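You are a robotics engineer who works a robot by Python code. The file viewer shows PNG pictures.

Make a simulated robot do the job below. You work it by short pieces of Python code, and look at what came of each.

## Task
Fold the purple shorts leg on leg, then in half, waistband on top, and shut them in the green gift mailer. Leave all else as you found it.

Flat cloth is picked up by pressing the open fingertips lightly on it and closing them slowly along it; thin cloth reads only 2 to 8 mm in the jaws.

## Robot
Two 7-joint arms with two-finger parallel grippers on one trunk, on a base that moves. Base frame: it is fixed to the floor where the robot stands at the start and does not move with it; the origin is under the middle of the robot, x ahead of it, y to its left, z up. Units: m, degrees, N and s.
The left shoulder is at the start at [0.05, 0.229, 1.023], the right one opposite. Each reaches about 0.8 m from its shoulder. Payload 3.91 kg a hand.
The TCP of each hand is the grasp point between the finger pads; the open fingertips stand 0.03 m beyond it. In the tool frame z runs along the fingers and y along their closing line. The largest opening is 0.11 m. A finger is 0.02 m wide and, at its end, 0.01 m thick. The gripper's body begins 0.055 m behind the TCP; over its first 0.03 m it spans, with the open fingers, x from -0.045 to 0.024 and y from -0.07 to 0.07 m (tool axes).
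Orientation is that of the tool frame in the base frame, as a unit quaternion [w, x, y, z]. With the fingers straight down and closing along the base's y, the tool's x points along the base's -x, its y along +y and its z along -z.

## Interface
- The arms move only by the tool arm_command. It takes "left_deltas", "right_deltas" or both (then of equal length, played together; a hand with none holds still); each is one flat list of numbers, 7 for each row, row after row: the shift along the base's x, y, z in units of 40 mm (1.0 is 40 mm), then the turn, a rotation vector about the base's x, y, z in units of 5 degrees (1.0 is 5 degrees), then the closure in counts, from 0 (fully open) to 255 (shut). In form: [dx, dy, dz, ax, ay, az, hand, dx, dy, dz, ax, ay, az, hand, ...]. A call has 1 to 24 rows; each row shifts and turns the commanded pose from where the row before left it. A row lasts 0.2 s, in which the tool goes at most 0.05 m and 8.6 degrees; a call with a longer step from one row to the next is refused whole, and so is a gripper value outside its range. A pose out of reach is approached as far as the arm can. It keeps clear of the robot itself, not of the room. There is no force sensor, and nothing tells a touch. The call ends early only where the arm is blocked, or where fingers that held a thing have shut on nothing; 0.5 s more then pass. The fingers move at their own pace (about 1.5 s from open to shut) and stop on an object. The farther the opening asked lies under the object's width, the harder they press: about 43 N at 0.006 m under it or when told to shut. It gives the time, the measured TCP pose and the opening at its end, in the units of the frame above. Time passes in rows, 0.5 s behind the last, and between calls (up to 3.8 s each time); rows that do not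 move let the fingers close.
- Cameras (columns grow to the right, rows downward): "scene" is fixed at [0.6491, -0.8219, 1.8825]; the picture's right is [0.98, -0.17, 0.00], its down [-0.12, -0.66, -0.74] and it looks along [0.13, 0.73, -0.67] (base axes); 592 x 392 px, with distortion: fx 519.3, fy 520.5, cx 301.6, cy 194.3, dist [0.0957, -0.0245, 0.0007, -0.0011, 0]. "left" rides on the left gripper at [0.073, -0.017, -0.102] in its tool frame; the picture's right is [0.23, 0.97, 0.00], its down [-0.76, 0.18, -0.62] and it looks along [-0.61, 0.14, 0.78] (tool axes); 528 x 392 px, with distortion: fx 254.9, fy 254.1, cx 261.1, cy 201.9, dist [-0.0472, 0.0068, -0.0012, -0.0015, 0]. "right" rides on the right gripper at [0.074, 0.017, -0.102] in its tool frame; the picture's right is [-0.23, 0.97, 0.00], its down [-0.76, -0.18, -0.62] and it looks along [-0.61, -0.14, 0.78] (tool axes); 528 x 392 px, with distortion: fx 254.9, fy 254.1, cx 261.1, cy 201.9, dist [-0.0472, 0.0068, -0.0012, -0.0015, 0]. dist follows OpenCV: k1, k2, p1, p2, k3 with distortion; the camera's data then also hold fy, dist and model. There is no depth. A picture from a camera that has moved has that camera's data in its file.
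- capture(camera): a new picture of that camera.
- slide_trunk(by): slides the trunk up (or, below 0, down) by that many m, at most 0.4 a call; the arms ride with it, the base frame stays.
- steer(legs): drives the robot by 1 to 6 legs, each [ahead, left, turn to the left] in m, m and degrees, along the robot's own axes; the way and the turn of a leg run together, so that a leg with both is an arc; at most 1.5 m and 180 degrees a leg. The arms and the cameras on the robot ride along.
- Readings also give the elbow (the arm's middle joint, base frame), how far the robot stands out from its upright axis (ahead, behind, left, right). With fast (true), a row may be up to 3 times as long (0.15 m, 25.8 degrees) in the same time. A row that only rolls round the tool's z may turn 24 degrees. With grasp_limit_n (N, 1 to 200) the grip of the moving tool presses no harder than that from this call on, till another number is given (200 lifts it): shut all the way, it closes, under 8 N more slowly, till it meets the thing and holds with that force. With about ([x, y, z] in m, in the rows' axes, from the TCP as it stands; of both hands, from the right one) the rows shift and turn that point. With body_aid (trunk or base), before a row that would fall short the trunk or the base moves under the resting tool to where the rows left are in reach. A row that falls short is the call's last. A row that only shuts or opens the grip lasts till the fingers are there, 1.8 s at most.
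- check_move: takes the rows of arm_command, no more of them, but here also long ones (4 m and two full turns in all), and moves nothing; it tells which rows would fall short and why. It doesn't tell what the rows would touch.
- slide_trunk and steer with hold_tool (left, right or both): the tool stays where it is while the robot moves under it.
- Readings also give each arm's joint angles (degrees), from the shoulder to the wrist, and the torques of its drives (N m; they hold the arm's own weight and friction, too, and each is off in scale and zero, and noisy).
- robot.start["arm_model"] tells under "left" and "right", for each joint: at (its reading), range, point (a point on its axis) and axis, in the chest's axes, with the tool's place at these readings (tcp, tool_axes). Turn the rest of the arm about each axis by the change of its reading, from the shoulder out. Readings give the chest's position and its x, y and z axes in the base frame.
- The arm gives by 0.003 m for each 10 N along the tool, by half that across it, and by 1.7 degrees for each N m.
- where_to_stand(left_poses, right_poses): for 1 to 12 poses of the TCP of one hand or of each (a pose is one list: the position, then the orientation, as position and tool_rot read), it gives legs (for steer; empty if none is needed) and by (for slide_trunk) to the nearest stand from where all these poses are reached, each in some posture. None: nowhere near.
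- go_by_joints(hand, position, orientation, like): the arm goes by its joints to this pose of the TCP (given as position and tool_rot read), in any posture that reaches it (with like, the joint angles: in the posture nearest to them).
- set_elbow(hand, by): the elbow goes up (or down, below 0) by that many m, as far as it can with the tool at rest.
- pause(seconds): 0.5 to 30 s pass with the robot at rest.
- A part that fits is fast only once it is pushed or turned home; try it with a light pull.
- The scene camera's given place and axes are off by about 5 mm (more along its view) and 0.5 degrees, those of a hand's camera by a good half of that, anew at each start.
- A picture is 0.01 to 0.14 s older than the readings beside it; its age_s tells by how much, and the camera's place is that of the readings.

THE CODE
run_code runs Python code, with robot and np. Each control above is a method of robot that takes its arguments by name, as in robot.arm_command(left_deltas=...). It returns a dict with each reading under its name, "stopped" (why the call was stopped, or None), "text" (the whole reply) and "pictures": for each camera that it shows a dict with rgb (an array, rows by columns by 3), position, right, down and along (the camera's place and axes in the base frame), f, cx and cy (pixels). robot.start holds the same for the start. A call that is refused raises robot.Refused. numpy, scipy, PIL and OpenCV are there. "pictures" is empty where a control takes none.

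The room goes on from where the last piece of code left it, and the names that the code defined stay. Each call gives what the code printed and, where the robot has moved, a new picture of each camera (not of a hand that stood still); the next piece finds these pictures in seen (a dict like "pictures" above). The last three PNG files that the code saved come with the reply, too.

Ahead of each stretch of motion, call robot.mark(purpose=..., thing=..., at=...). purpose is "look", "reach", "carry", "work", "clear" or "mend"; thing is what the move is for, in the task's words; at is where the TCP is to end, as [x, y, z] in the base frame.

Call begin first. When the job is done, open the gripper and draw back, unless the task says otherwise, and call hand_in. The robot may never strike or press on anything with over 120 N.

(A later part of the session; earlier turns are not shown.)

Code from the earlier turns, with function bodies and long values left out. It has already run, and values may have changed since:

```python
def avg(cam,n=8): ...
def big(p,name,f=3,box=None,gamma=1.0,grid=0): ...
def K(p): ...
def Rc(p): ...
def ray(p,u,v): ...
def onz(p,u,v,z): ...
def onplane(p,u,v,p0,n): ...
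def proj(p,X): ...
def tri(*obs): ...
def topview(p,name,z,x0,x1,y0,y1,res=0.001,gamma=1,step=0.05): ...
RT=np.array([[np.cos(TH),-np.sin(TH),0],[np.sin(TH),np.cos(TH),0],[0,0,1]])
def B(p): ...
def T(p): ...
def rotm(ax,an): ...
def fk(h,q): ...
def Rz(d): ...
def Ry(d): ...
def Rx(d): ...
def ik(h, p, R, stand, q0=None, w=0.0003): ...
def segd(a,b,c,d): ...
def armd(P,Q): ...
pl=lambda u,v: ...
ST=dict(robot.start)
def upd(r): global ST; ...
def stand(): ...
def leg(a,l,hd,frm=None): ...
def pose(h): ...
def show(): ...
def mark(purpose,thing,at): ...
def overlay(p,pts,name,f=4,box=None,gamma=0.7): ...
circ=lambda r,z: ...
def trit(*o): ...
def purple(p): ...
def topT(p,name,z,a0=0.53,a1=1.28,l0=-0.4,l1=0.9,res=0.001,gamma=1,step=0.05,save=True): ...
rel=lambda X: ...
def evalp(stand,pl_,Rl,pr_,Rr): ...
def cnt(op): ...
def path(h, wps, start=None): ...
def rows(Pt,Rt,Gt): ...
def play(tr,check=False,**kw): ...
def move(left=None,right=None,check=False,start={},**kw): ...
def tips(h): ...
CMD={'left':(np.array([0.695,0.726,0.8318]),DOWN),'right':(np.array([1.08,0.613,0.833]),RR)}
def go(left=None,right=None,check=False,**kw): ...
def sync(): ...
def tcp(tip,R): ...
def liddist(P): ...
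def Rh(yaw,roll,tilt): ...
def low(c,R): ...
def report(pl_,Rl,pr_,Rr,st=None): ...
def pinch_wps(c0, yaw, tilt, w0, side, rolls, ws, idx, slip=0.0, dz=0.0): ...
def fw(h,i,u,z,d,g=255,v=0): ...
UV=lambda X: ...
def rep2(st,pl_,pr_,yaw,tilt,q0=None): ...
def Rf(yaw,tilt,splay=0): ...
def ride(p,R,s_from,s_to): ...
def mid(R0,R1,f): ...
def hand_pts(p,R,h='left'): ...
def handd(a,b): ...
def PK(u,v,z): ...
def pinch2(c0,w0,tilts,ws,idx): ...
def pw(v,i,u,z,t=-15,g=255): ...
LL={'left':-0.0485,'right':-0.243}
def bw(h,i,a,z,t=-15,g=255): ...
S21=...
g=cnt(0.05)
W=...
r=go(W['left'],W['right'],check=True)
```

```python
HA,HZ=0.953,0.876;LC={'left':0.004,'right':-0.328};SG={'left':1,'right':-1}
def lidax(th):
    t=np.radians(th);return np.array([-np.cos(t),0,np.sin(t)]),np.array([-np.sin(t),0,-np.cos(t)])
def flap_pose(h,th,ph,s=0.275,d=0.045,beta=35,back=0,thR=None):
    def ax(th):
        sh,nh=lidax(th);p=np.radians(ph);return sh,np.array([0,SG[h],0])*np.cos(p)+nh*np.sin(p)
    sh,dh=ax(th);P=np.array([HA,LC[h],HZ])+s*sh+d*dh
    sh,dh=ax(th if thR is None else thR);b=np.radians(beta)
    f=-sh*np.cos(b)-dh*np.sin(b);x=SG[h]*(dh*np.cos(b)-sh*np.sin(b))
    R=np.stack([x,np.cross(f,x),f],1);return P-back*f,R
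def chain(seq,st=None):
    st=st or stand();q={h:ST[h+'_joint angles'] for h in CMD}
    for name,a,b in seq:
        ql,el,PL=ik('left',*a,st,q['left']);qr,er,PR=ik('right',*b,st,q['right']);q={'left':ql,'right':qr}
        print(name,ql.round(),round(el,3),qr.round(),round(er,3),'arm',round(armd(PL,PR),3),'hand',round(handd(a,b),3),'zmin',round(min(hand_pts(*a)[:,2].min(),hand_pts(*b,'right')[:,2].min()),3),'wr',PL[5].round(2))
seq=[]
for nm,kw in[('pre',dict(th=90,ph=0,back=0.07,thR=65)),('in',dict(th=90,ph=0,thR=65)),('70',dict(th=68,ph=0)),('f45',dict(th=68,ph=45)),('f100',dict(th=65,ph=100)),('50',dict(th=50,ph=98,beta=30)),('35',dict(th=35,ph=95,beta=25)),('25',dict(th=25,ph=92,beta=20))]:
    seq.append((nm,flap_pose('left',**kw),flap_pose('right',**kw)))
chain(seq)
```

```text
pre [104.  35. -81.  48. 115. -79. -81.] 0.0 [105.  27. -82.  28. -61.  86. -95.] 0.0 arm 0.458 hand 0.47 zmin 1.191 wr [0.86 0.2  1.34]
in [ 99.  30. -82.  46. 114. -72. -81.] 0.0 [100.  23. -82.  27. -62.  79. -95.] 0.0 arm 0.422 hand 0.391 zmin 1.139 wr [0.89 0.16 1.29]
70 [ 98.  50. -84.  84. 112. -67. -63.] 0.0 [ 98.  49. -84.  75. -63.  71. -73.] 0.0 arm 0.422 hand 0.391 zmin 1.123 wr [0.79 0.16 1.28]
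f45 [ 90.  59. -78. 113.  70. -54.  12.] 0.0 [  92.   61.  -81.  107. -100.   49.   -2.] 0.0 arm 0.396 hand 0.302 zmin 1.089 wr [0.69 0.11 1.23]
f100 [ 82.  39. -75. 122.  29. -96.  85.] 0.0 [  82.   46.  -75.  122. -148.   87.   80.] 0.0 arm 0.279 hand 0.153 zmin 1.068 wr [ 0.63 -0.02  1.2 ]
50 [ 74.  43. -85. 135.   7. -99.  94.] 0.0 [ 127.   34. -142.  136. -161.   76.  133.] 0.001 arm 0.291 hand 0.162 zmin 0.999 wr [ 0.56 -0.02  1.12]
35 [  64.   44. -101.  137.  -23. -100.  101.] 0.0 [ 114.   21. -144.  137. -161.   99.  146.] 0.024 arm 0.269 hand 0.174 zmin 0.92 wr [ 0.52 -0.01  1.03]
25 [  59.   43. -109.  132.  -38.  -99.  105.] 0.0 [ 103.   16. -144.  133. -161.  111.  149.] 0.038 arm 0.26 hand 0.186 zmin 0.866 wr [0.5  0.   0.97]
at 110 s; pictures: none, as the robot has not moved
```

```python
s=stand()
for st in[(s[0],s[1],s[2],1.05),(0.12,-0.13,-2,1.05),(0.12,-0.13,-2,1.17),(0.2,-0.13,-2,1.05),(0.2,-0.05,-2,1.05),(0.267,-0.03,-2,1.10)]:
    print(np.round(st,3));chain([seq[k] for k in(1,3,4,5,6,7)],st)
```

```text
[ 0.267 -0.13  -2.     1.05 ]
in [113.  12. -81.  10. 115. -89. -91.] 0.002 [112.  13. -83.   8. -62.  86. -97.] 0.013 arm 0.421 hand 0.391 zmin 1.139 wr [0.88 0.16 1.29]
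f45 [106.  54. -76. 103.  85. -65.   6.] 0.0 [110.  56. -83.  98. -86.  60.  -6.] 0.0 arm 0.396 hand 0.302 zmin 1.089 wr [0.69 0.11 1.23]
f100 [106.  38. -78. 114.  50. -96.  82.] 0.0 [ 109.   44.  -82.  115. -127.   87.   78.] 0.0 arm 0.279 hand 0.153 zmin 1.068 wr [ 0.63 -0.02  1.2 ]
50 [ 100.   43.  -83.  134.   35. -100.   94.] 0.0 [ 102.   52.  -86.  135. -144.   88.   90.] 0.0 arm 0.293 hand 0.162 zmin 0.999 wr [ 0.56 -0.02  1.12]
35 [ 103.   35. -107.  141.   18. -112.  113.] 0.016 [ 109.   44. -112.  141. -161.   99.  111.] 0.024 arm 0.245 hand 0.174 zmin 0.92 wr [ 0.53 -0.04  1.03]
25 [ 124.    5. -144.  141.   28. -112.  158.] 0.019 [ 121.   17. -144.  141. -161.  111.  148.] 0.029 arm 0.236 hand 0.186 zmin 0.866 wr [ 0.51 -0.03  0.96]
[ 0.12 -0.13 -2.    1.05]
in [106.   8. -79.   8. 111. -50. -93.] 0.07 [105.   9. -80.   8. -66.  47. -96.] 0.081 arm 0.414 hand 0.391 zmin 1.139 wr [0.76 0.13 1.22]
f45 [111.  34. -93.  61. 102. -54. -19.] 0.0 [111.  31. -94.  52. -69.  55. -33.] 0.0 arm 0.396 hand 0.302 zmin 1.089 wr [0.69 0.11 1.23]
f100 [111.  27. -95.  79.  54. -71.  72.] 0.0 [ 111.   29.  -94.   78. -124.   65.   66.] 0.0 arm 0.279 hand 0.153 zmin 1.068 wr [ 0.63 -0.02  1.2 ]
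50 [106.  36. -97. 104.  34. -73.  90.] 0.0 [ 105.   41.  -95.  103. -145.   66.   84.] 0.0 arm 0.293 hand 0.162 zmin 0.999 wr [ 0.56 -0.02  1.12]
35 [  98.   41. -103.  117.   10.  -78.  102.] 0.0 [ 132.   28. -144.  116. -161.   61.  132.] 0.006 arm 0.303 hand 0.174 zmin 0.92 wr [ 0.52 -0.01  1.03]
25 [  92.   42. -109.  120.   -5.  -80.  107.] 0.0 [ 126.   25. -144.  117. -161.   71.  133.] 0.021 arm 0.296 hand 0.186 zmin 0.866 wr [0.5  0.   0.97]
[ 0.12 -0.13 -2.    1.17]
in [ 97.   9. -79.   8. 112. -49. -98.] 0.056 [  96.    9.  -83.    8.  -63.   46. -102.] 0.068 arm 0.415 hand 0.391 zmin 1.139 wr [0.78 0.13 1.25]
f45 [ 97.  39. -89.  72.  89. -44. -13.] 0.0 [ 103.   37. -102.   64.  -70.   39.  -30.] 0.0 arm 0.396 hand 0.302 zmin 1.089 wr [0.69 0.11 1.23]
f100 [ 89.  29. -83.  86.  33. -73.  76.] 0.0 [  94.   33.  -91.   85. -141.   63.   75.] 0.0 arm 0.279 hand 0.153 zmin 1.068 wr [ 0.63 -0.02  1.2 ]
50 [ 81.  37. -87. 105.  13. -75.  90.] 0.0 [ 100.   39. -112.  104. -161.   61.  104.] 0.0 arm 0.293 hand 0.162 zmin 0.999 wr [ 0.56 -0.02  1.12]
35 [ 71.  40. -94. 111. -12. -76. 102.] 0.0 [ 115.   21. -144.  109. -161.   70.  137.] 0.021 arm 0.28 hand 0.174 zmin 0.92 wr [ 0.52 -0.01  1.03]
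25 [ 65.  40. -99. 109. -26. -76. 108.] 0.0 [ 107.   17. -144.  107. -161.   79.  139.] 0.035 arm 0.273 hand 0.186 zmin 0.866 wr [0.5  0.   0.97]
[ 0.2  -0.13 -2.    1.05]
in [110.  10. -81.   8. 114. -72. -93.] 0.031 [109.  11. -82.   8. -63.  69. -97.] 0.042 arm 0.417 hand 0.391 zmin 1.139 wr [0.83 0.15 1.26]
f45 [110.  46. -85.  87.  90. -59.  -3.] 0.0 [113.  47. -91.  81. -79.  55. -16.] 0.0 arm 0.396 hand 0.302 zmin 1.089 wr [0.69 0.11 1.23]
f100 [108.  34. -85. 100.  50. -85.  78.] 0.0 [ 111.   39.  -89.  100. -126.   76.   74.] 0.0 arm 0.279 hand 0.153 zmin 1.068 wr [ 0.63 -0.02  1.2 ]
50 [103.  41. -89. 121.  33. -88.  92.] 0.0 [ 105.   48.  -92.  121. -146.   77.   88.] 0.0 arm 0.293 hand 0.162 zmin 0.999 wr [ 0.56 -0.02  1.12]
35 [ 94.  44. -99. 133.   9. -92. 101.] 0.0 [ 136.   32. -144.  133. -161.   73.  133.] 0.006 arm 0.302 hand 0.174 zmin 0.92 wr [ 0.52 -0.01  1.03]
25 [  88.   45. -108.  135.   -9.  -94.  105.] 0.0 [ 128.   27. -144.  134. -161.   85.  137.] 0.021 arm 0.292 hand 0.186 zmin 0.866 wr [0.5  0.   0.97]
[ 0.2  -0.05 -2.    1.05]
in [110.   3. -81.   8. 114. -68. -87.] 0.03 [ 109.   18.  -84.    8.  -62.   68. -102.] 0.05 arm 0.416 hand 0.391 zmin 1.139 wr [0.83 0.15 1.26]
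f45 [109.  36. -84.  86.  83. -60.   7.] 0.0 [115.  52. -94.  74. -70.  57. -30.] 0.0 arm 0.396 hand 0.302 zmin 1.089 wr [0.69 0.11 1.23]
f100 [109.  21. -86.  92.  49. -88.  83.] 0.0 [ 111.   50.  -90.  100. -124.   70.   65.] 0.0 arm 0.279 hand 0.153 zmin 1.068 wr [ 0.63 -0.02  1.2 ]
50 [105.  26. -91. 113.  34. -93.  97.] 0.0 [ 104.   62.  -91.  122. -144.   67.   79.] 0.0 arm 0.293 hand 0.162 zmin 0.999 wr [ 0.56 -0.02  1.12]
35 [  99.   26. -102.  125.   14. -100.  108.] 0.0 [  36.   58.  -28.  133. -161.   66.   58.] 0.01 arm 0.323 hand 0.174 zmin 0.92 wr [ 0.52 -0.01  1.03]
25 [  94.   25. -112.  127.    1. -103.  112.] 0.0 [  12.  -20.   20.  135. -161.   62.  -32.] 0.003 arm 0.29 hand 0.186 zmin 0.866 wr [0.5  0.   0.97]
[ 0.267 -0.03  -2.     1.1  ]
in [106.  15. -81.  34. 113. -76. -74.] 0.0 [ 108.   22.  -83.    8.  -61.   86. -107.] 0.017 arm 0.419 hand 0.391 zmin 1.139 wr [0.89 0.16 1.29]
f45 [ 95.  40. -71. 106.  67. -69.  21.] 0.0 [106.  68. -86.  95. -78.  56. -25.] 0.0 arm 0.396 hand 0.302 zmin 1.089 wr [0.69 0.11 1.23]
f100 [  93.   19.  -74.  108.   36. -105.   86.] 0.0 [  99.   63.  -80.  119. -130.   75.   69.] 0.0 arm 0.279 hand 0.153 zmin 1.068 wr [ 0.63 -0.02  1.2 ]
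50 [  88.   21.  -84.  124.   22. -110.   97.] 0.0 [  90.   75.  -84.  137. -152.   68.   82.] 0.0 arm 0.293 hand 0.162 zmin 0.999 wr [ 0.56 -0.02  1.12]
35 [  60.   20.  -82.  131.  -19. -112.   81.] 0.0 [  -3.   20.   10.  141. -161.   56.   13.] 0.014 arm 0.328 hand 0.174 zmin 0.92 wr [ 0.52 -0.01  1.03]
25 [  57.   23.  -93.  130.  -31. -109.   85.] 0.0 [ -15.    8.   12.  141. -161.   41.   -2.] 0.003 arm 0.326 hand 0.186 zmin 0.866 wr [0.5  0.   0.97]
at 110 s; pictures: none, as the robot has not moved
```

```python
g=cnt(0.06)
PRE={h:flap_pose(h,90,0,back=0.085,thR=65) for h in CMD}
W={}
for h in CMD:
    p,R=PRE[h];R0=CMD[h][1];s_=SG[h]
    W[h]=[(5,(0.815,LC[h]+s_*0.03,1.12),mid(R0,R,0.42),g),(9,(0.86,LC[h]+s_*0.09,1.205),mid(R0,R,0.8),g),(12,p,R,g)]
a=path('left',W['left'],CMD['left']);b=path('right',W['right'],CMD['right'])
for h,t in(('left',a),('right',b)):
    print(h,[round(float(max([q[0] for q in hand_pts(t[0][i],t[1][i],h) if -0.40<q[1]<0.076 and q[2]<1.27]+[0])),3) for i in range(13)])
r=go(W['left'],W['right'],check=True)
if 'every row is in reach' in r['text']:
    mark('reach','side flaps of the green gift mailer',flap_pose('left',90,0)[0])
    go(W['left'],W['right']);show()
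    S24=avg('scene',4);L24=avg('left',3);R24=avg('right',3)
    def lidlines(th,phl=0,phr=0,pf=0):
        sh,nh=lidax(th);out=[]
        for h,ph in(('left',phl),('right',phr)):
            dh=np.array([0,SG[h],0])*np.cos(np.radians(ph))+nh*np.sin(np.radians(ph));o=np.array([HA,LC[h],HZ])
            out.append([o+s*sh+d*dh for s,d in[(0,0),(0.012,0.016),(0.037,0.033),(0.078,0.048),(0.138,0.064),(0.289,0.064),(0.313,0),(0,0)]])
        yh=sh*np.cos(np.radians(pf))+nh*np.sin(np.radians(pf));o=np.array([HA,0,HZ])+0.318*sh
        out.append([o+np.array([0,l,0])+y*yh for l,y in[(0.003,0),(0.002,0.052),(-0.005,0.063),(-0.018,0.068),(-0.305,0.068),(-0.318,0.063),(-0.325,0.052),(-0.326,0),(0.003,0)]])
        return [np.vstack([np.linspace(P[i],P[i+1],6) for i in range(len(P)-1)]) for P in out]
    def ovl(p,name,lines,f=2.5,box=None,gamma=0.6):
        keep=[]
        for P in lines:
            c=(P@RT.T-p['position'])@Rc(p).T;ok=(c[:,2]>0.02)&(np.hypot(c[:,0],c[:,1])<1.6*c[:,2])
            keep+=[P[i:i+2] for i in range(len(P)-1) if ok[i] and ok[i+1]]
        overlay(p,keep,name,f,box,gamma)
    ovl(L24,'a.png',lidlines(90),2.5,(0,0,528,290));ovl(R24,'b.png',lidlines(90),2.5,(0,0,528,290));ovl(S24,'c.png',lidlines(90),4,(200,20,470,350))
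```

```text
left [0.877, 0.873, 0.87, 0.868, 0.867, 0.867, 0.868, 0.871, 0.851, 0.0, 0.0, 0.0, 0.0]
right [0.877, 0.873, 0.871, 0.869, 0.869, 0.865, 0.868, 0.874, 0.0, 0.0, 0.0, 0.0, 0.0]
left_deltas max step 0.03409818414518389 3.480439398903164
right_deltas max step 0.03705602033013512 3.4804393989031617
every row is in reach
left at [0.9231 0.0976 1.2137] err mm [-0.4 -0.2 -0.4] deg [-0.1  0.2 -0.1] open 0.0603 tq [14.92, -1.95, 3.37, 0.83, 0.47, 0.56, 0.2]
right at [ 0.9226 -0.4208  1.214 ] err mm [-1.   1.  -0.1] deg [-0.   0.1 -0.1] open 0.0606 tq [17.45, -1.52, 2.18, 0.31, 0.58, -0.47, 0.04]
t 112.7 stand [ 0.2672 -0.1303 -2.      1.1735] out [0.72, 0.3, 0.46, 0.42]
left [0.9231 0.0976 1.2137] z [ 0.343 -0.576 -0.742] y [ 0.907 -0.001  0.42 ] open 0.0603 elb [0.581 0.253 1.25 ] 
   q [106.6, 36.2, -84.4, 47.2, 118.8, -79.7, -82.0] tq [14.92, -1.95, 3.37, 0.83, 0.47, 0.56, 0.2]
right [ 0.9226 -0.4208  1.214 ] z [ 0.346  0.573 -0.743] y [ 0.907 -0.002  0.421] open 0.0606 elb [ 0.574 -0.504  1.257] 
   q [107.0, 28.7, -85.4, 29.5, -58.3, 86.0, -94.1] tq [17.45, -1.52, 2.18, 0.31, 0.58, -0.47, 0.04]
at 113 s; pictures: scene, right, left, a.png, b.png, c.png
```

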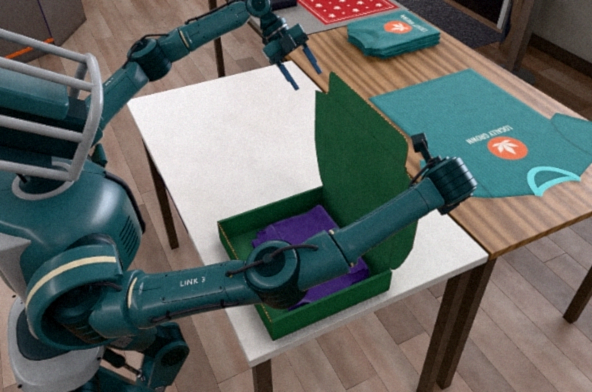

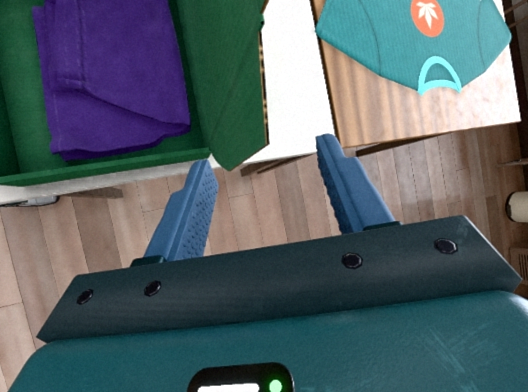

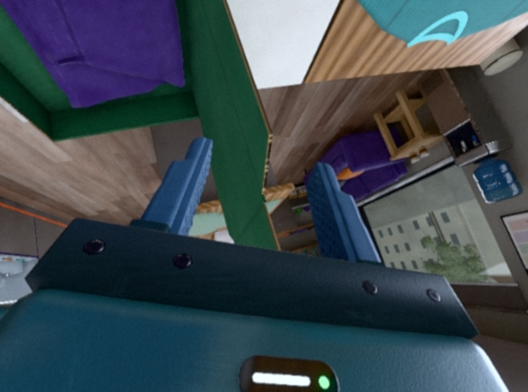

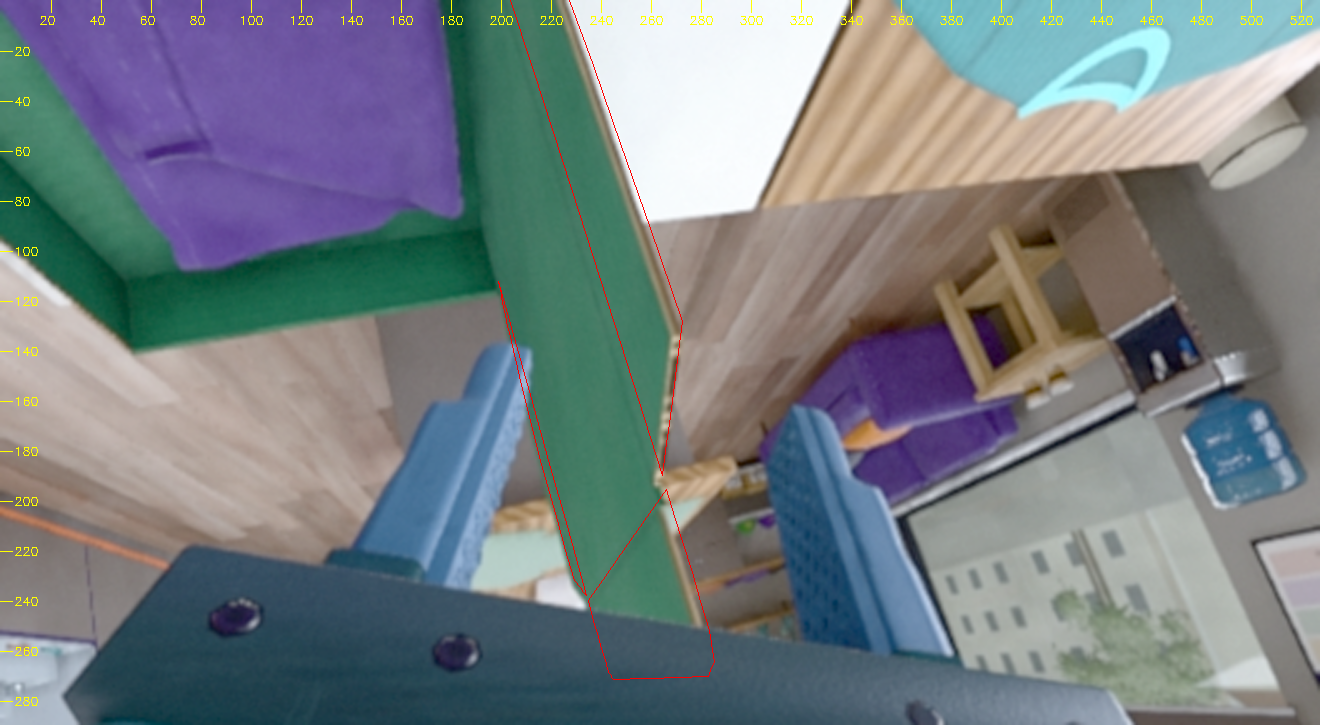

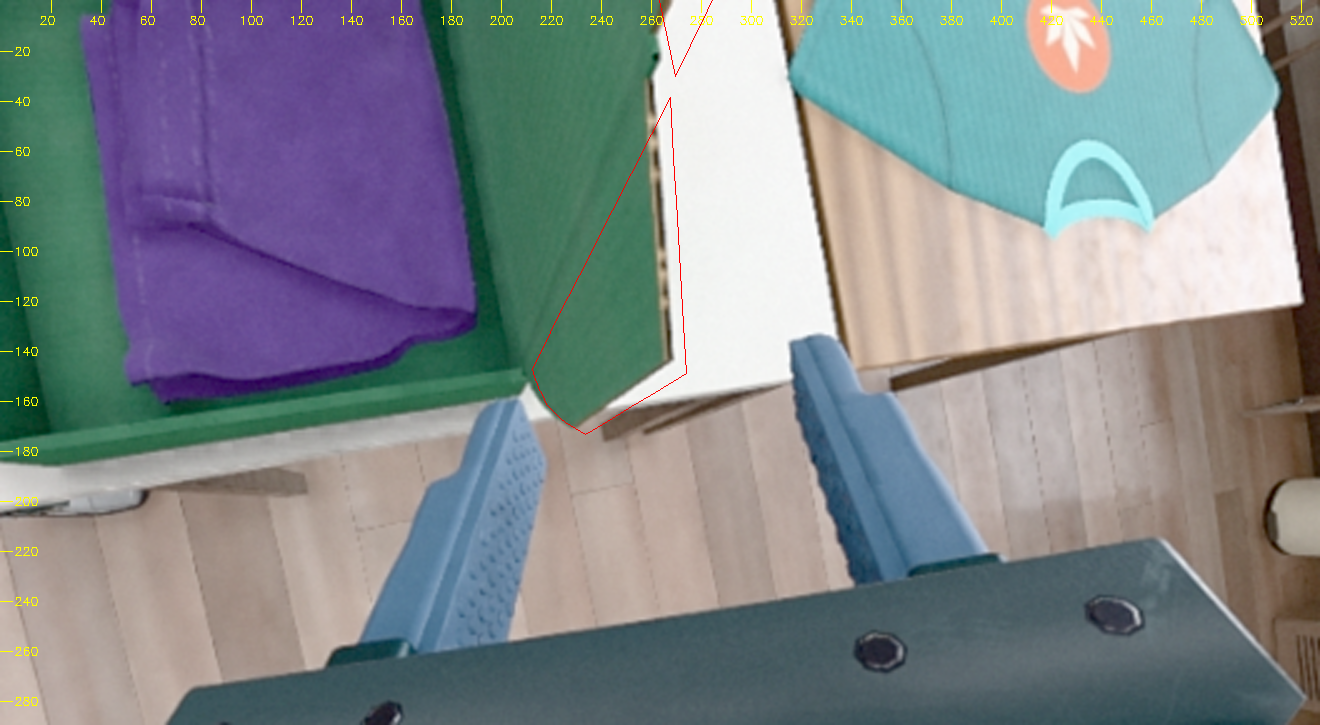

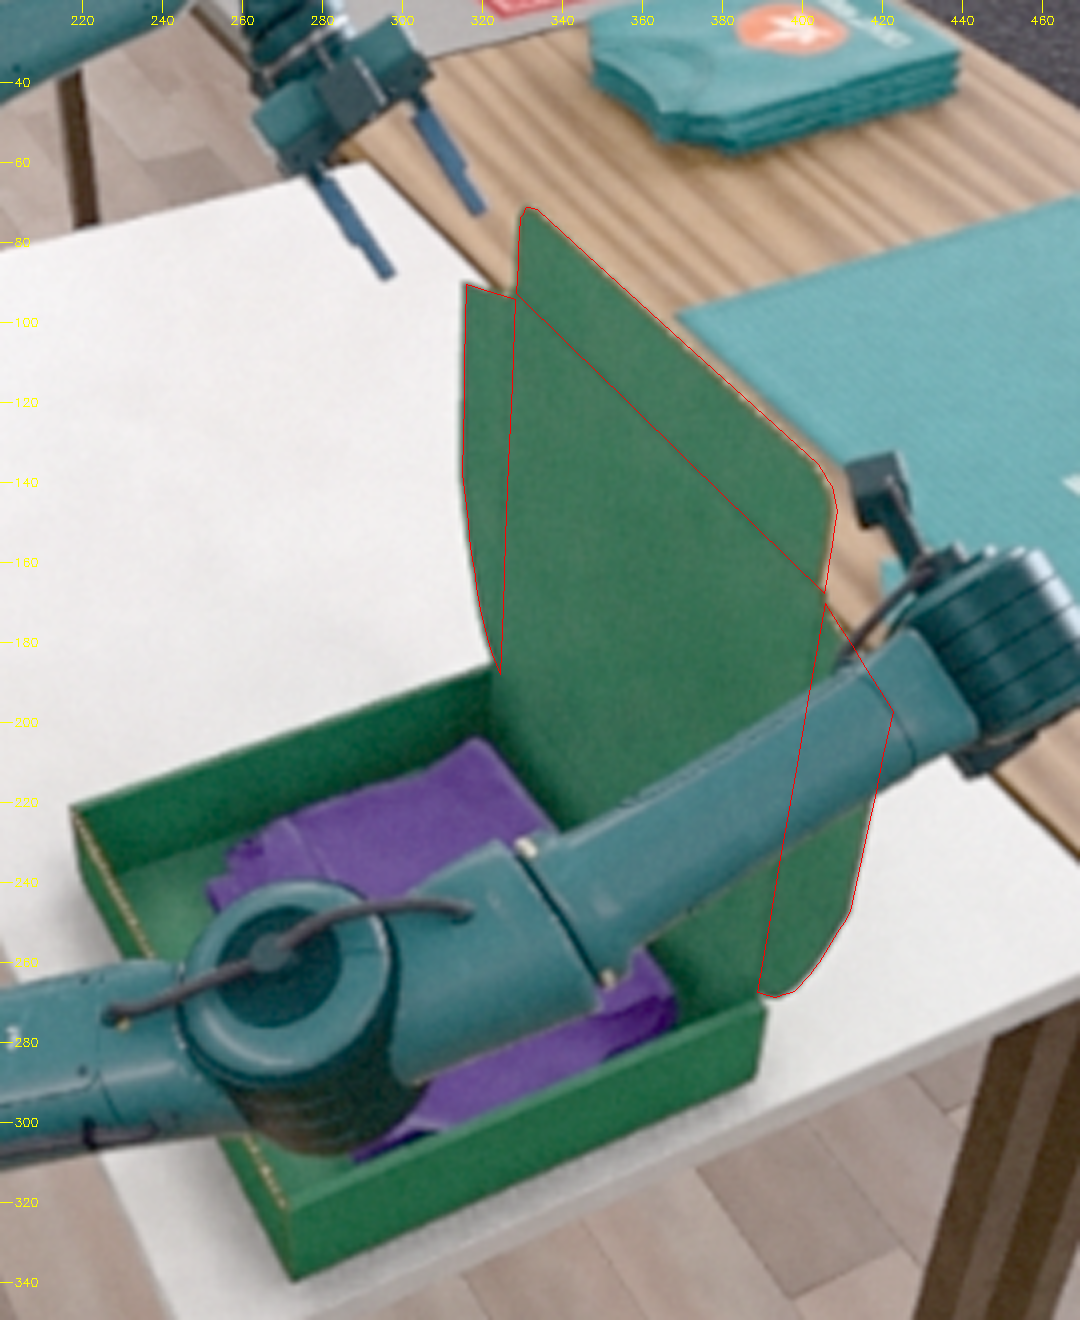

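```python
HA=0.951;LC={'left':0.004,'right':-0.327}
def fp(h,i,w,**kw): p,R=flap_pose(h,**kw);return (i,p,R,cnt(w))
W={h:[fp(h,5,0.056,th=90,ph=0,thR=65),fp(h,8,0.034,th=81,ph=0,thR=67),fp(h,10,0.02,th=75,ph=0,thR=69),fp(h,12,0.009,th=71,ph=0,thR=71)] for h in CMD}
r=go(W['left'],W['right'],check=True)
if 'every row is in reach' in r['text']:
    mark('work','lid of the green gift mailer',W['left'][-1][1])
    go(W['left'],W['right']);show()
    S25=avg('scene',4);L25=avg('left',3);R25=avg('right',3)
    ovl(L25,'a.png',lidlines(71),2.5,(0,0,528,290));ovl(R25,'b.png',lidlines(71),2.5,(0,0,528,290));ovl(S25,'c.png',lidlines(71),4,(200,20,470,350))
```

```text
left_deltas max step 0.02772634518165603 1.0000000000000058
right_deltas max step 0.027898734367669174 1.000000000000008
every row is in reach
left at [0.8613 0.0492 1.136 ] err mm [-0.2  0.2 -0. ] deg [ 0.1  0.  -0.1] open 0.009 tq [12.17, -1.47, 5.04, 0.03, 0.56, 0.15, 0.15]
right at [ 0.8606 -0.3721  1.1352] err mm [-0.9 -0.1 -0.8] deg [ 0.   0.1 -0.1] open 0.0093 tq [14.59, -1.65, 5.07, -0.61, 0.55, -0.3, -0.06]
t 115.5 stand [ 0.2673 -0.1303 -2.      1.1736] out [0.65, 0.3, 0.5, 0.49]
left [0.8613 0.0492 1.136 ] z [ 0.265 -0.572 -0.776] y [ 0.946 -0.002  0.325] open 0.009 elb [0.553 0.299 1.219] 
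   q [101.5, 46.9, -88.0, 77.0, 116.6, -68.8, -65.3] tq [12.17, -1.47, 5.04, 0.03, 0.56, 0.15, 0.15]
right [ 0.8606 -0.3721  1.1352] z [ 0.266  0.574 -0.774] y [ 0.946 -0.001  0.324] open 0.0093 elb [ 0.531 -0.576  1.222] 
   q [102.0, 45.1, -89.7, 69.2, -58.6, 72.0, -74.8] tq [14.59, -1.65, 5.07, -0.61, 0.55, -0.3, -0.06]
at 116 s; pictures: scene, right, left, a.png, b.png, c.png
```

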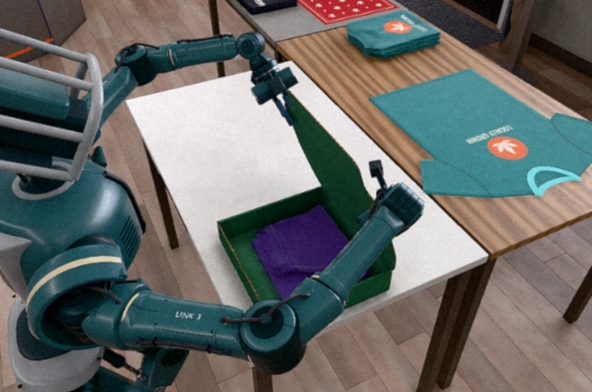

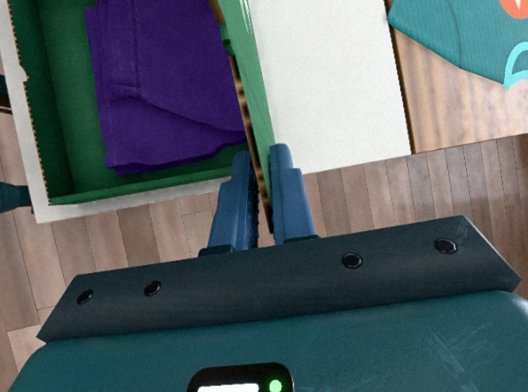

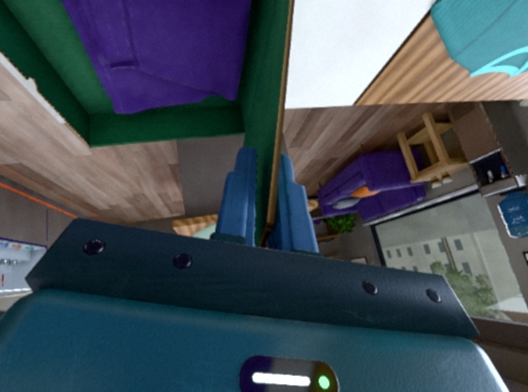

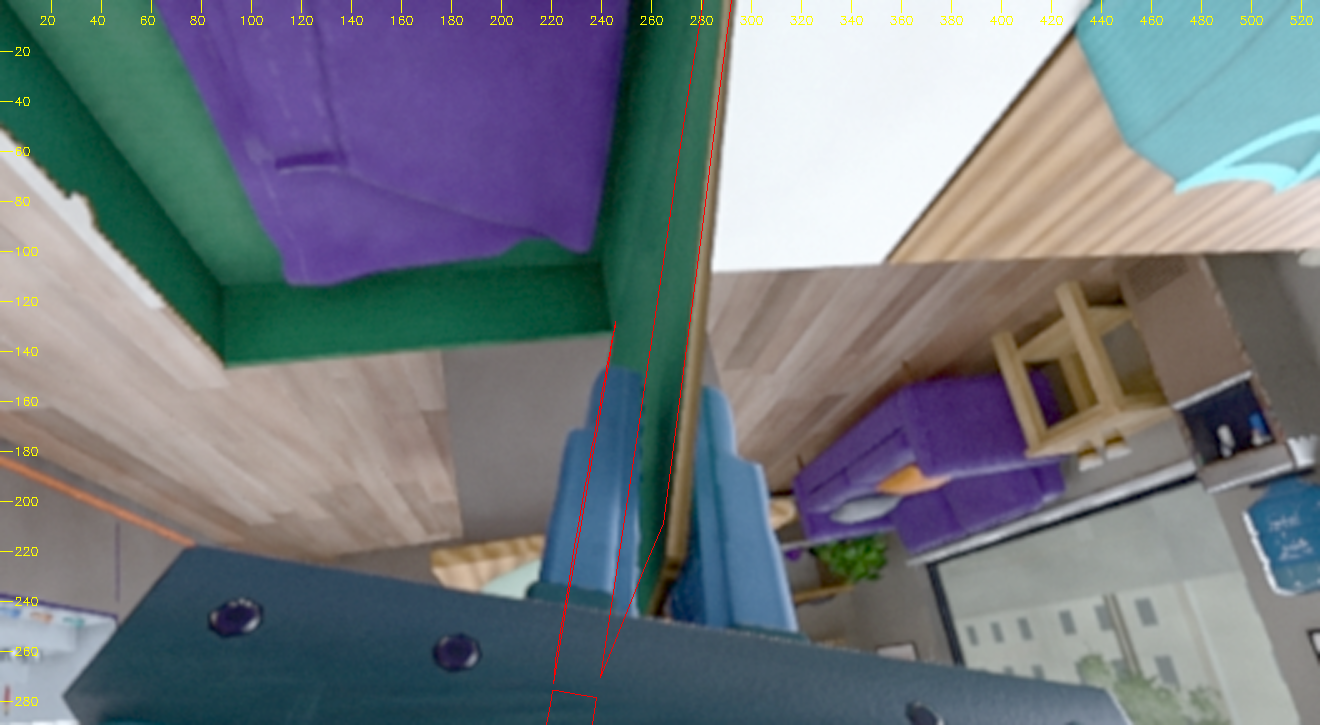

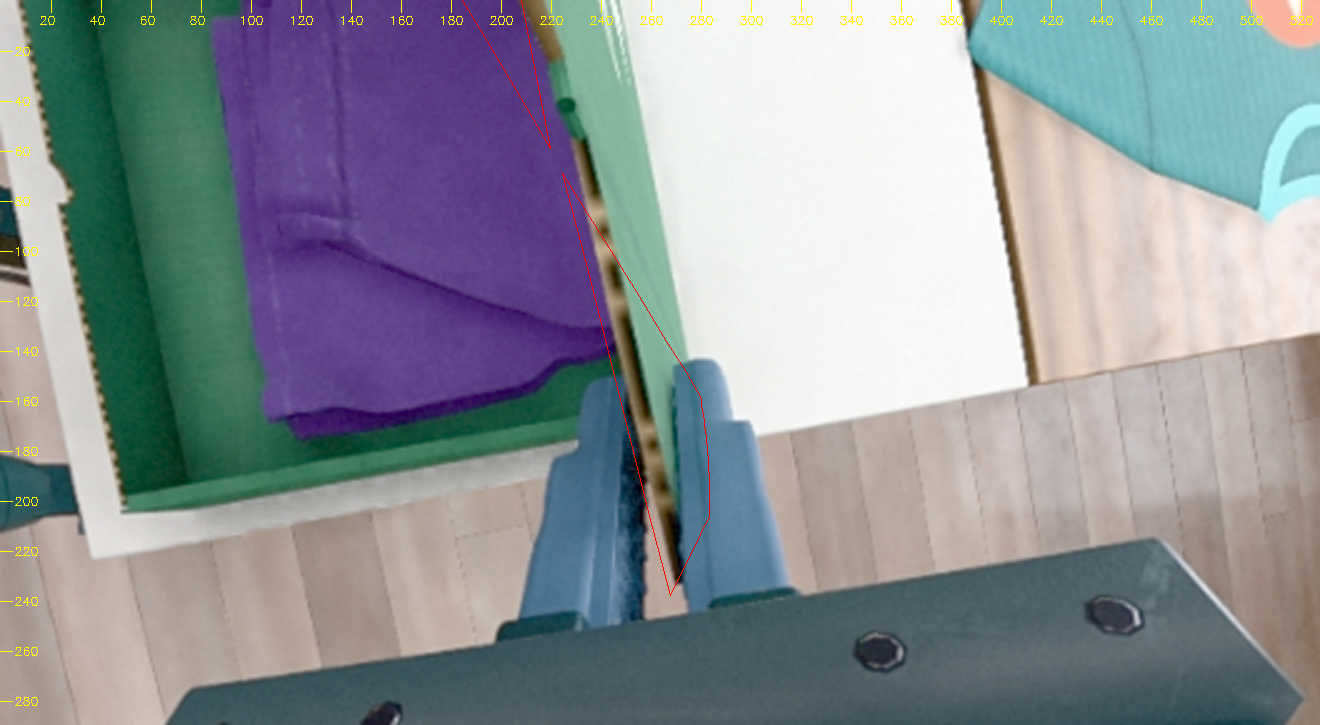

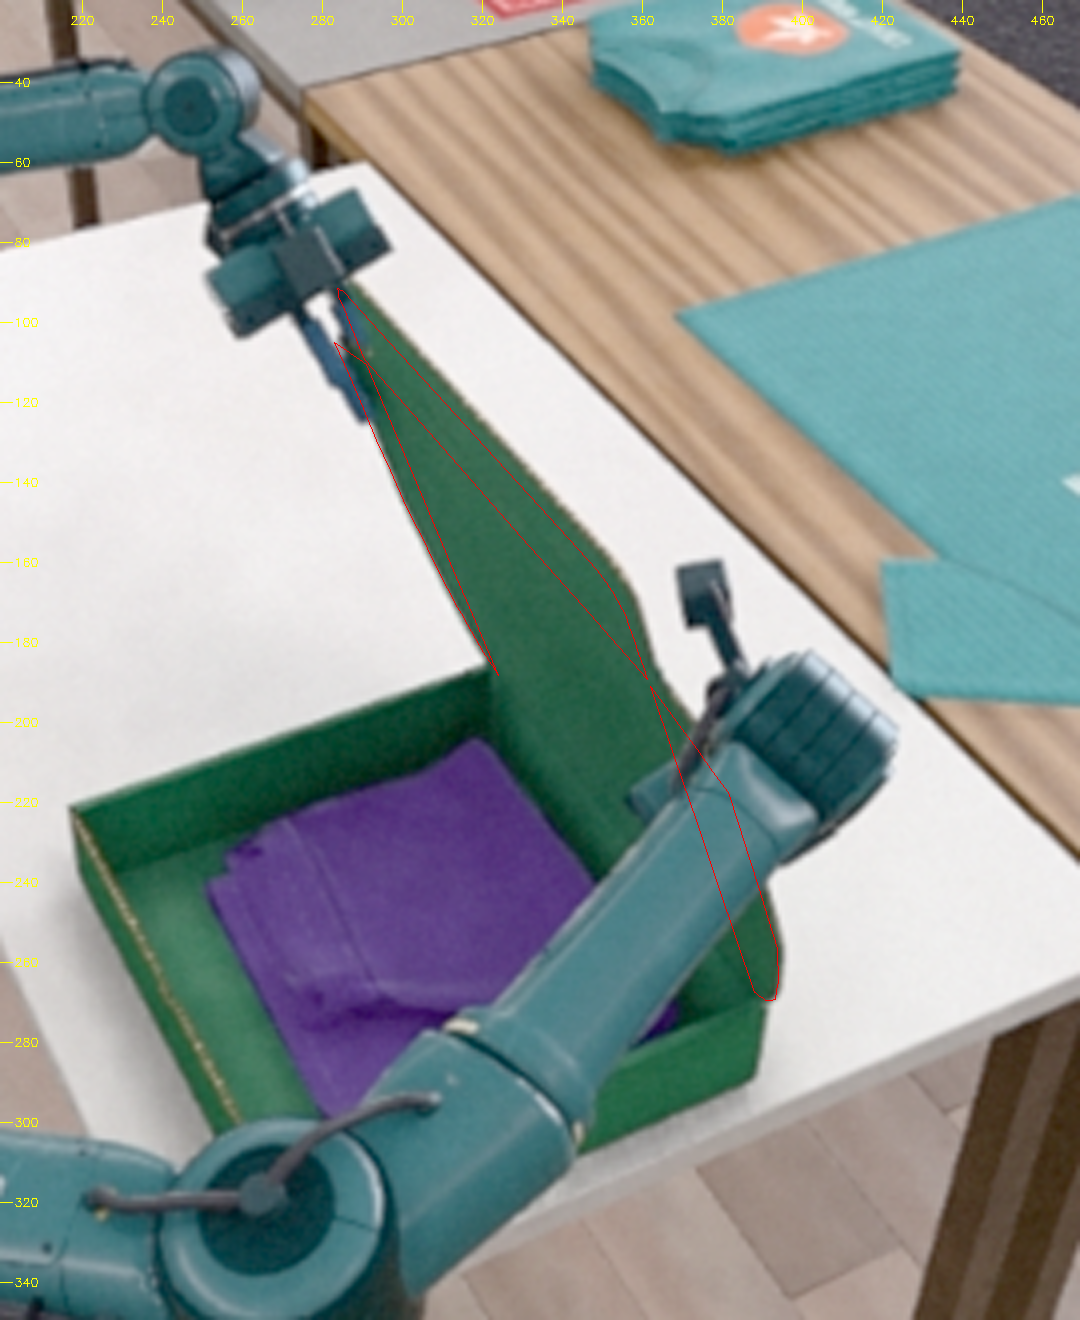

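```python
W={h:[fp(h,i,0.009,th=71,ph=116*i/16) for i in range(1,17)] for h in CMD}
chain([(str(k),W['left'][k][1:3],W['right'][k][1:3]) for k in(5,10,15)])
r=go(W['left'],W['right'],check=True)
if 'every row is in reach' in r['text']:
    mark('work','side flaps of the green gift mailer',W['left'][-1][1])
    go(W['left'],W['right']);show()
    S26=avg('scene',4);L26=avg('left',3);R26=avg('right',3)
    ln=lidlines(71,116,116)
    ovl(L26,'a.png',ln,2.5,(0,0,528,290));ovl(R26,'b.png',ln,2.5,(0,0,528,290));ovl(S26,'c.png',ln,4,(200,20,470,350))
```

```text
5 [ 97.  57. -85. 107.  78. -53.   7.] 0.0 [101.  59. -90. 102. -91.  48.  -7.] 0.0 arm 0.396 hand 0.305 zmin 1.103 wr [0.71 0.12 1.25]
10 [ 93.  48. -82. 117.  48. -75.  63.] 0.0 [  96.   53.  -86.  115. -128.   66.   56.] 0.0 arm 0.347 hand 0.211 zmin 1.093 wr [0.67 0.03 1.23]
15 [  93.   30.  -82.  107.   42. -102.   98.] 0.0 [  96.   36.  -85.  108. -136.   93.   95.] 0.0 arm 0.196 hand 0.1 zmin 1.099 wr [ 0.68 -0.06  1.24]
left_deltas max step 0.005690338636421848 7.250000000000019
right_deltas max step 0.005690338636421867 7.250000000000012
every row is in reach
left at [ 0.8223 -0.0147  1.1221] err mm [-0.9  1.  -0.7] deg [-0.5 -0.4  0. ] open 0.009 tq [12.09, -2.09, 5.23, -0.36, -0.56, 0.33, 0.22]
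right at [ 0.8219 -0.3078  1.1223] err mm [-1.3 -0.6 -0.5] deg [ 0.5 -0.2 -0. ] open 0.0084 tq [13.24, -2.35, 5.61, -0.34, -0.56, -0.38, 0.06]
t 119.3 stand [ 0.2673 -0.1303 -2.1     1.1718] out [0.59, 0.3, 0.43, 0.45]
left [ 0.8223 -0.0147  1.1221] z [ 0.759  0.247 -0.603] y [-0.414  0.897 -0.154] open 0.009 elb [0.596 0.227 1.246] 
   q [106.1, 30.8, -96.8, 107.7, 51.0, -93.0, 106.6] tq [12.09, -2.09, 5.23, -0.36, -0.56, 0.33, 0.22]
right [ 0.8219 -0.3078  1.1223] z [ 0.756 -0.247 -0.606] y [-0.414 -0.897 -0.152] open 0.0084 elb [ 0.557 -0.535  1.25 ] 
   q [108.0, 35.4, -99.3, 108.7, -128.6, 86.2, 102.5] tq [13.24, -2.35, 5.61, -0.34, -0.56, -0.38, 0.06]
at 119 s; pictures: scene, right, left, a.png, b.png, c.png
```

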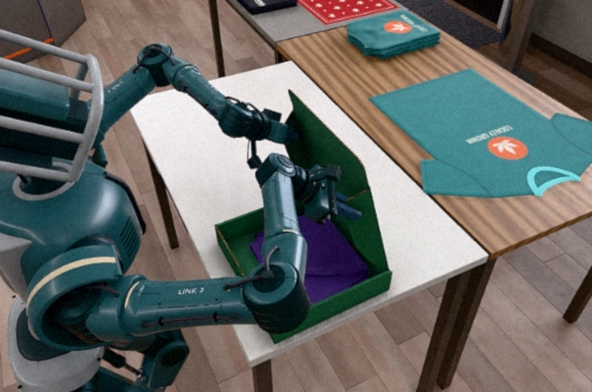

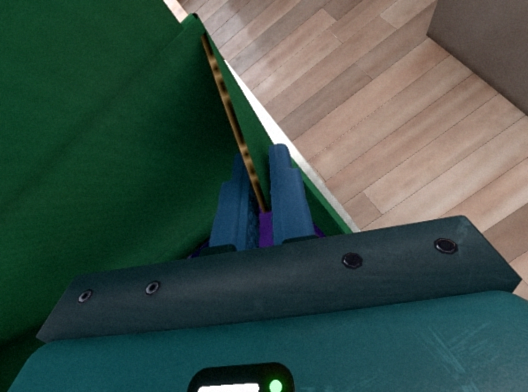

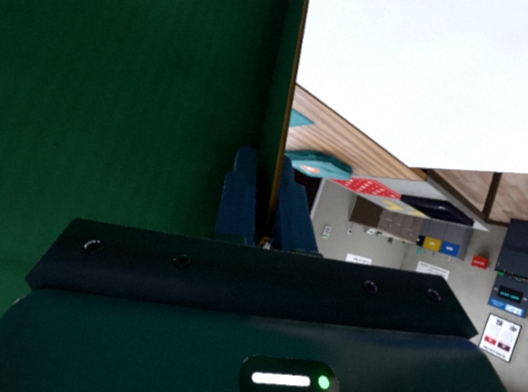

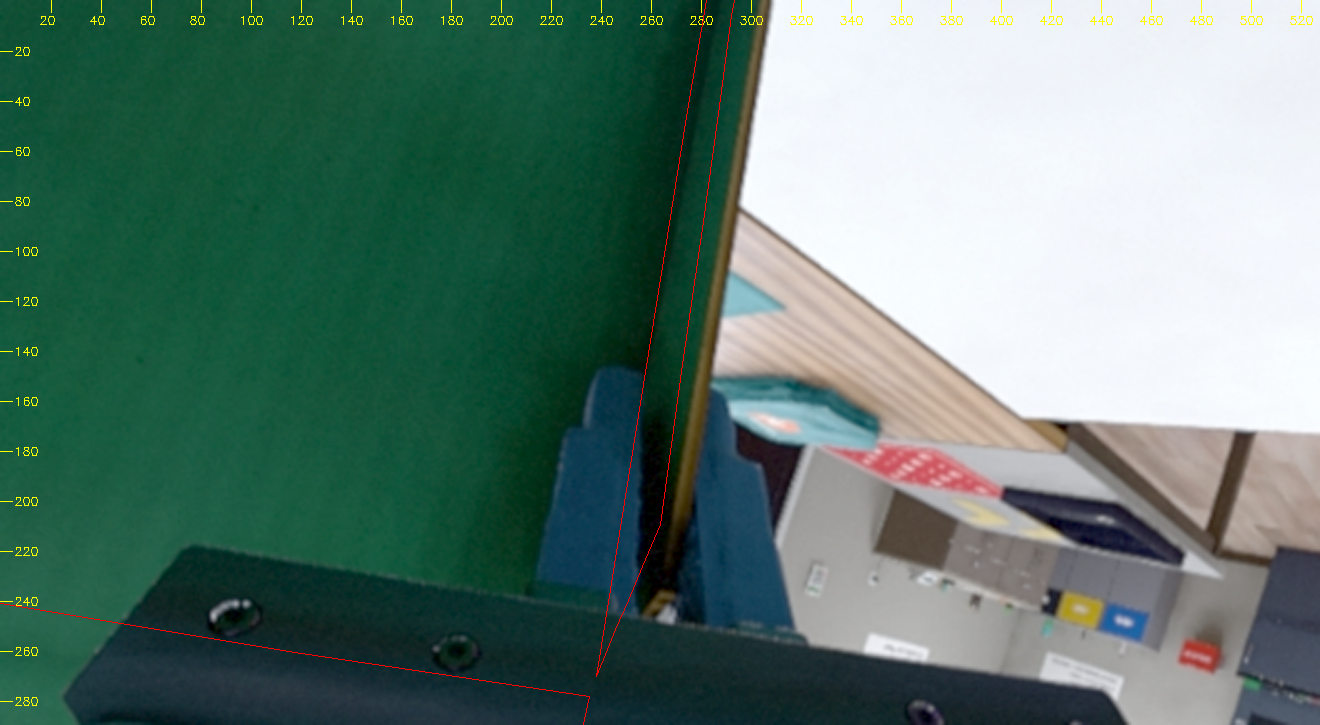

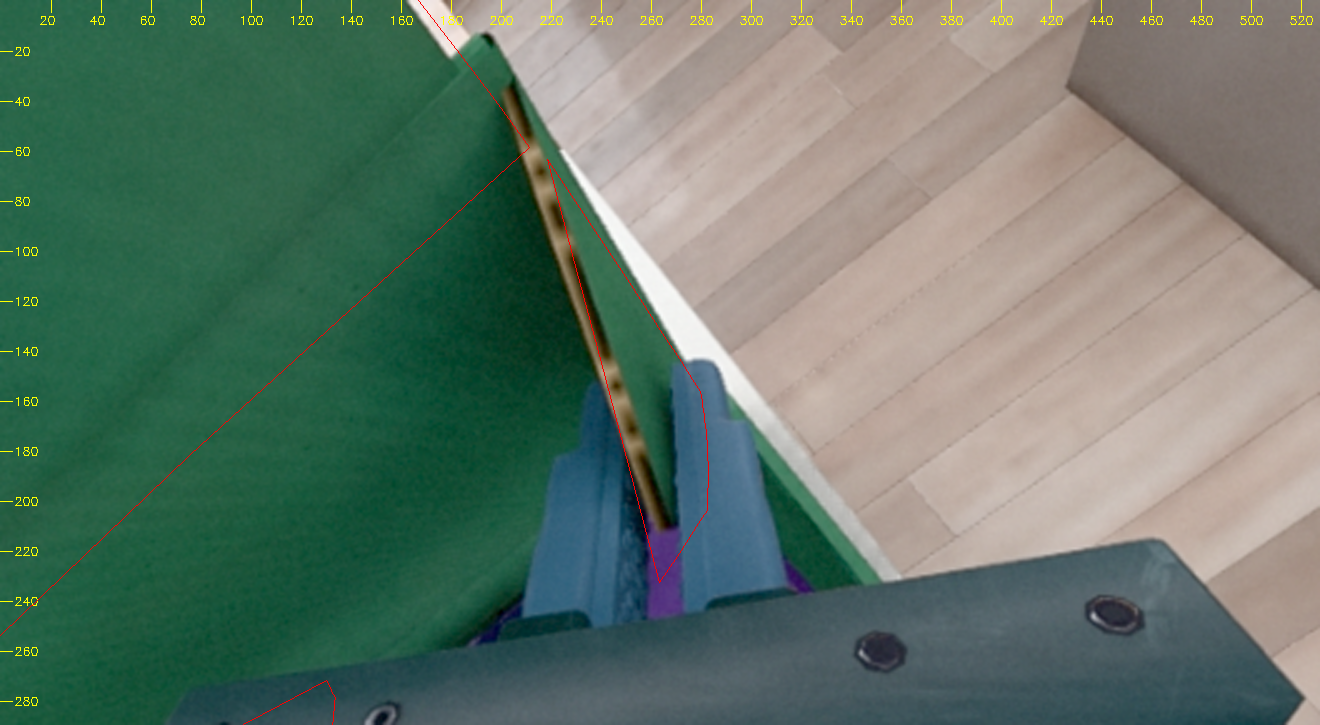

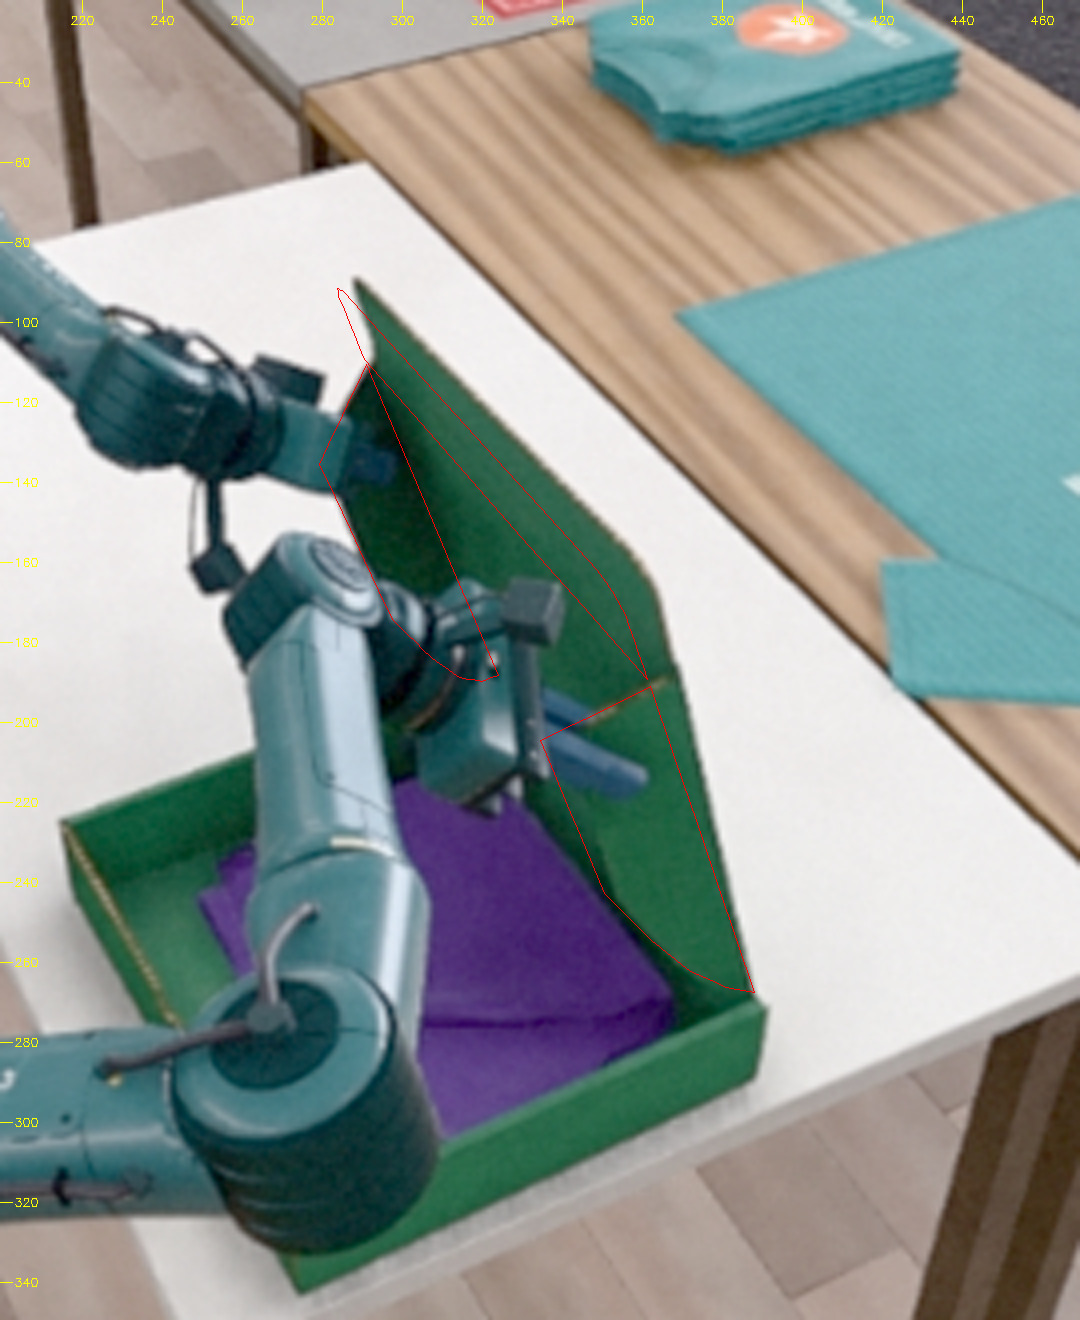

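```python
S26=avg('scene',8)
big(S26,'a.png',7,(270,80,410,300),0.55,10);big(S26,'b.png',6,(200,200,410,355),0.55,10)
```

```text
at 119 s; pictures: a.png, b.png
```

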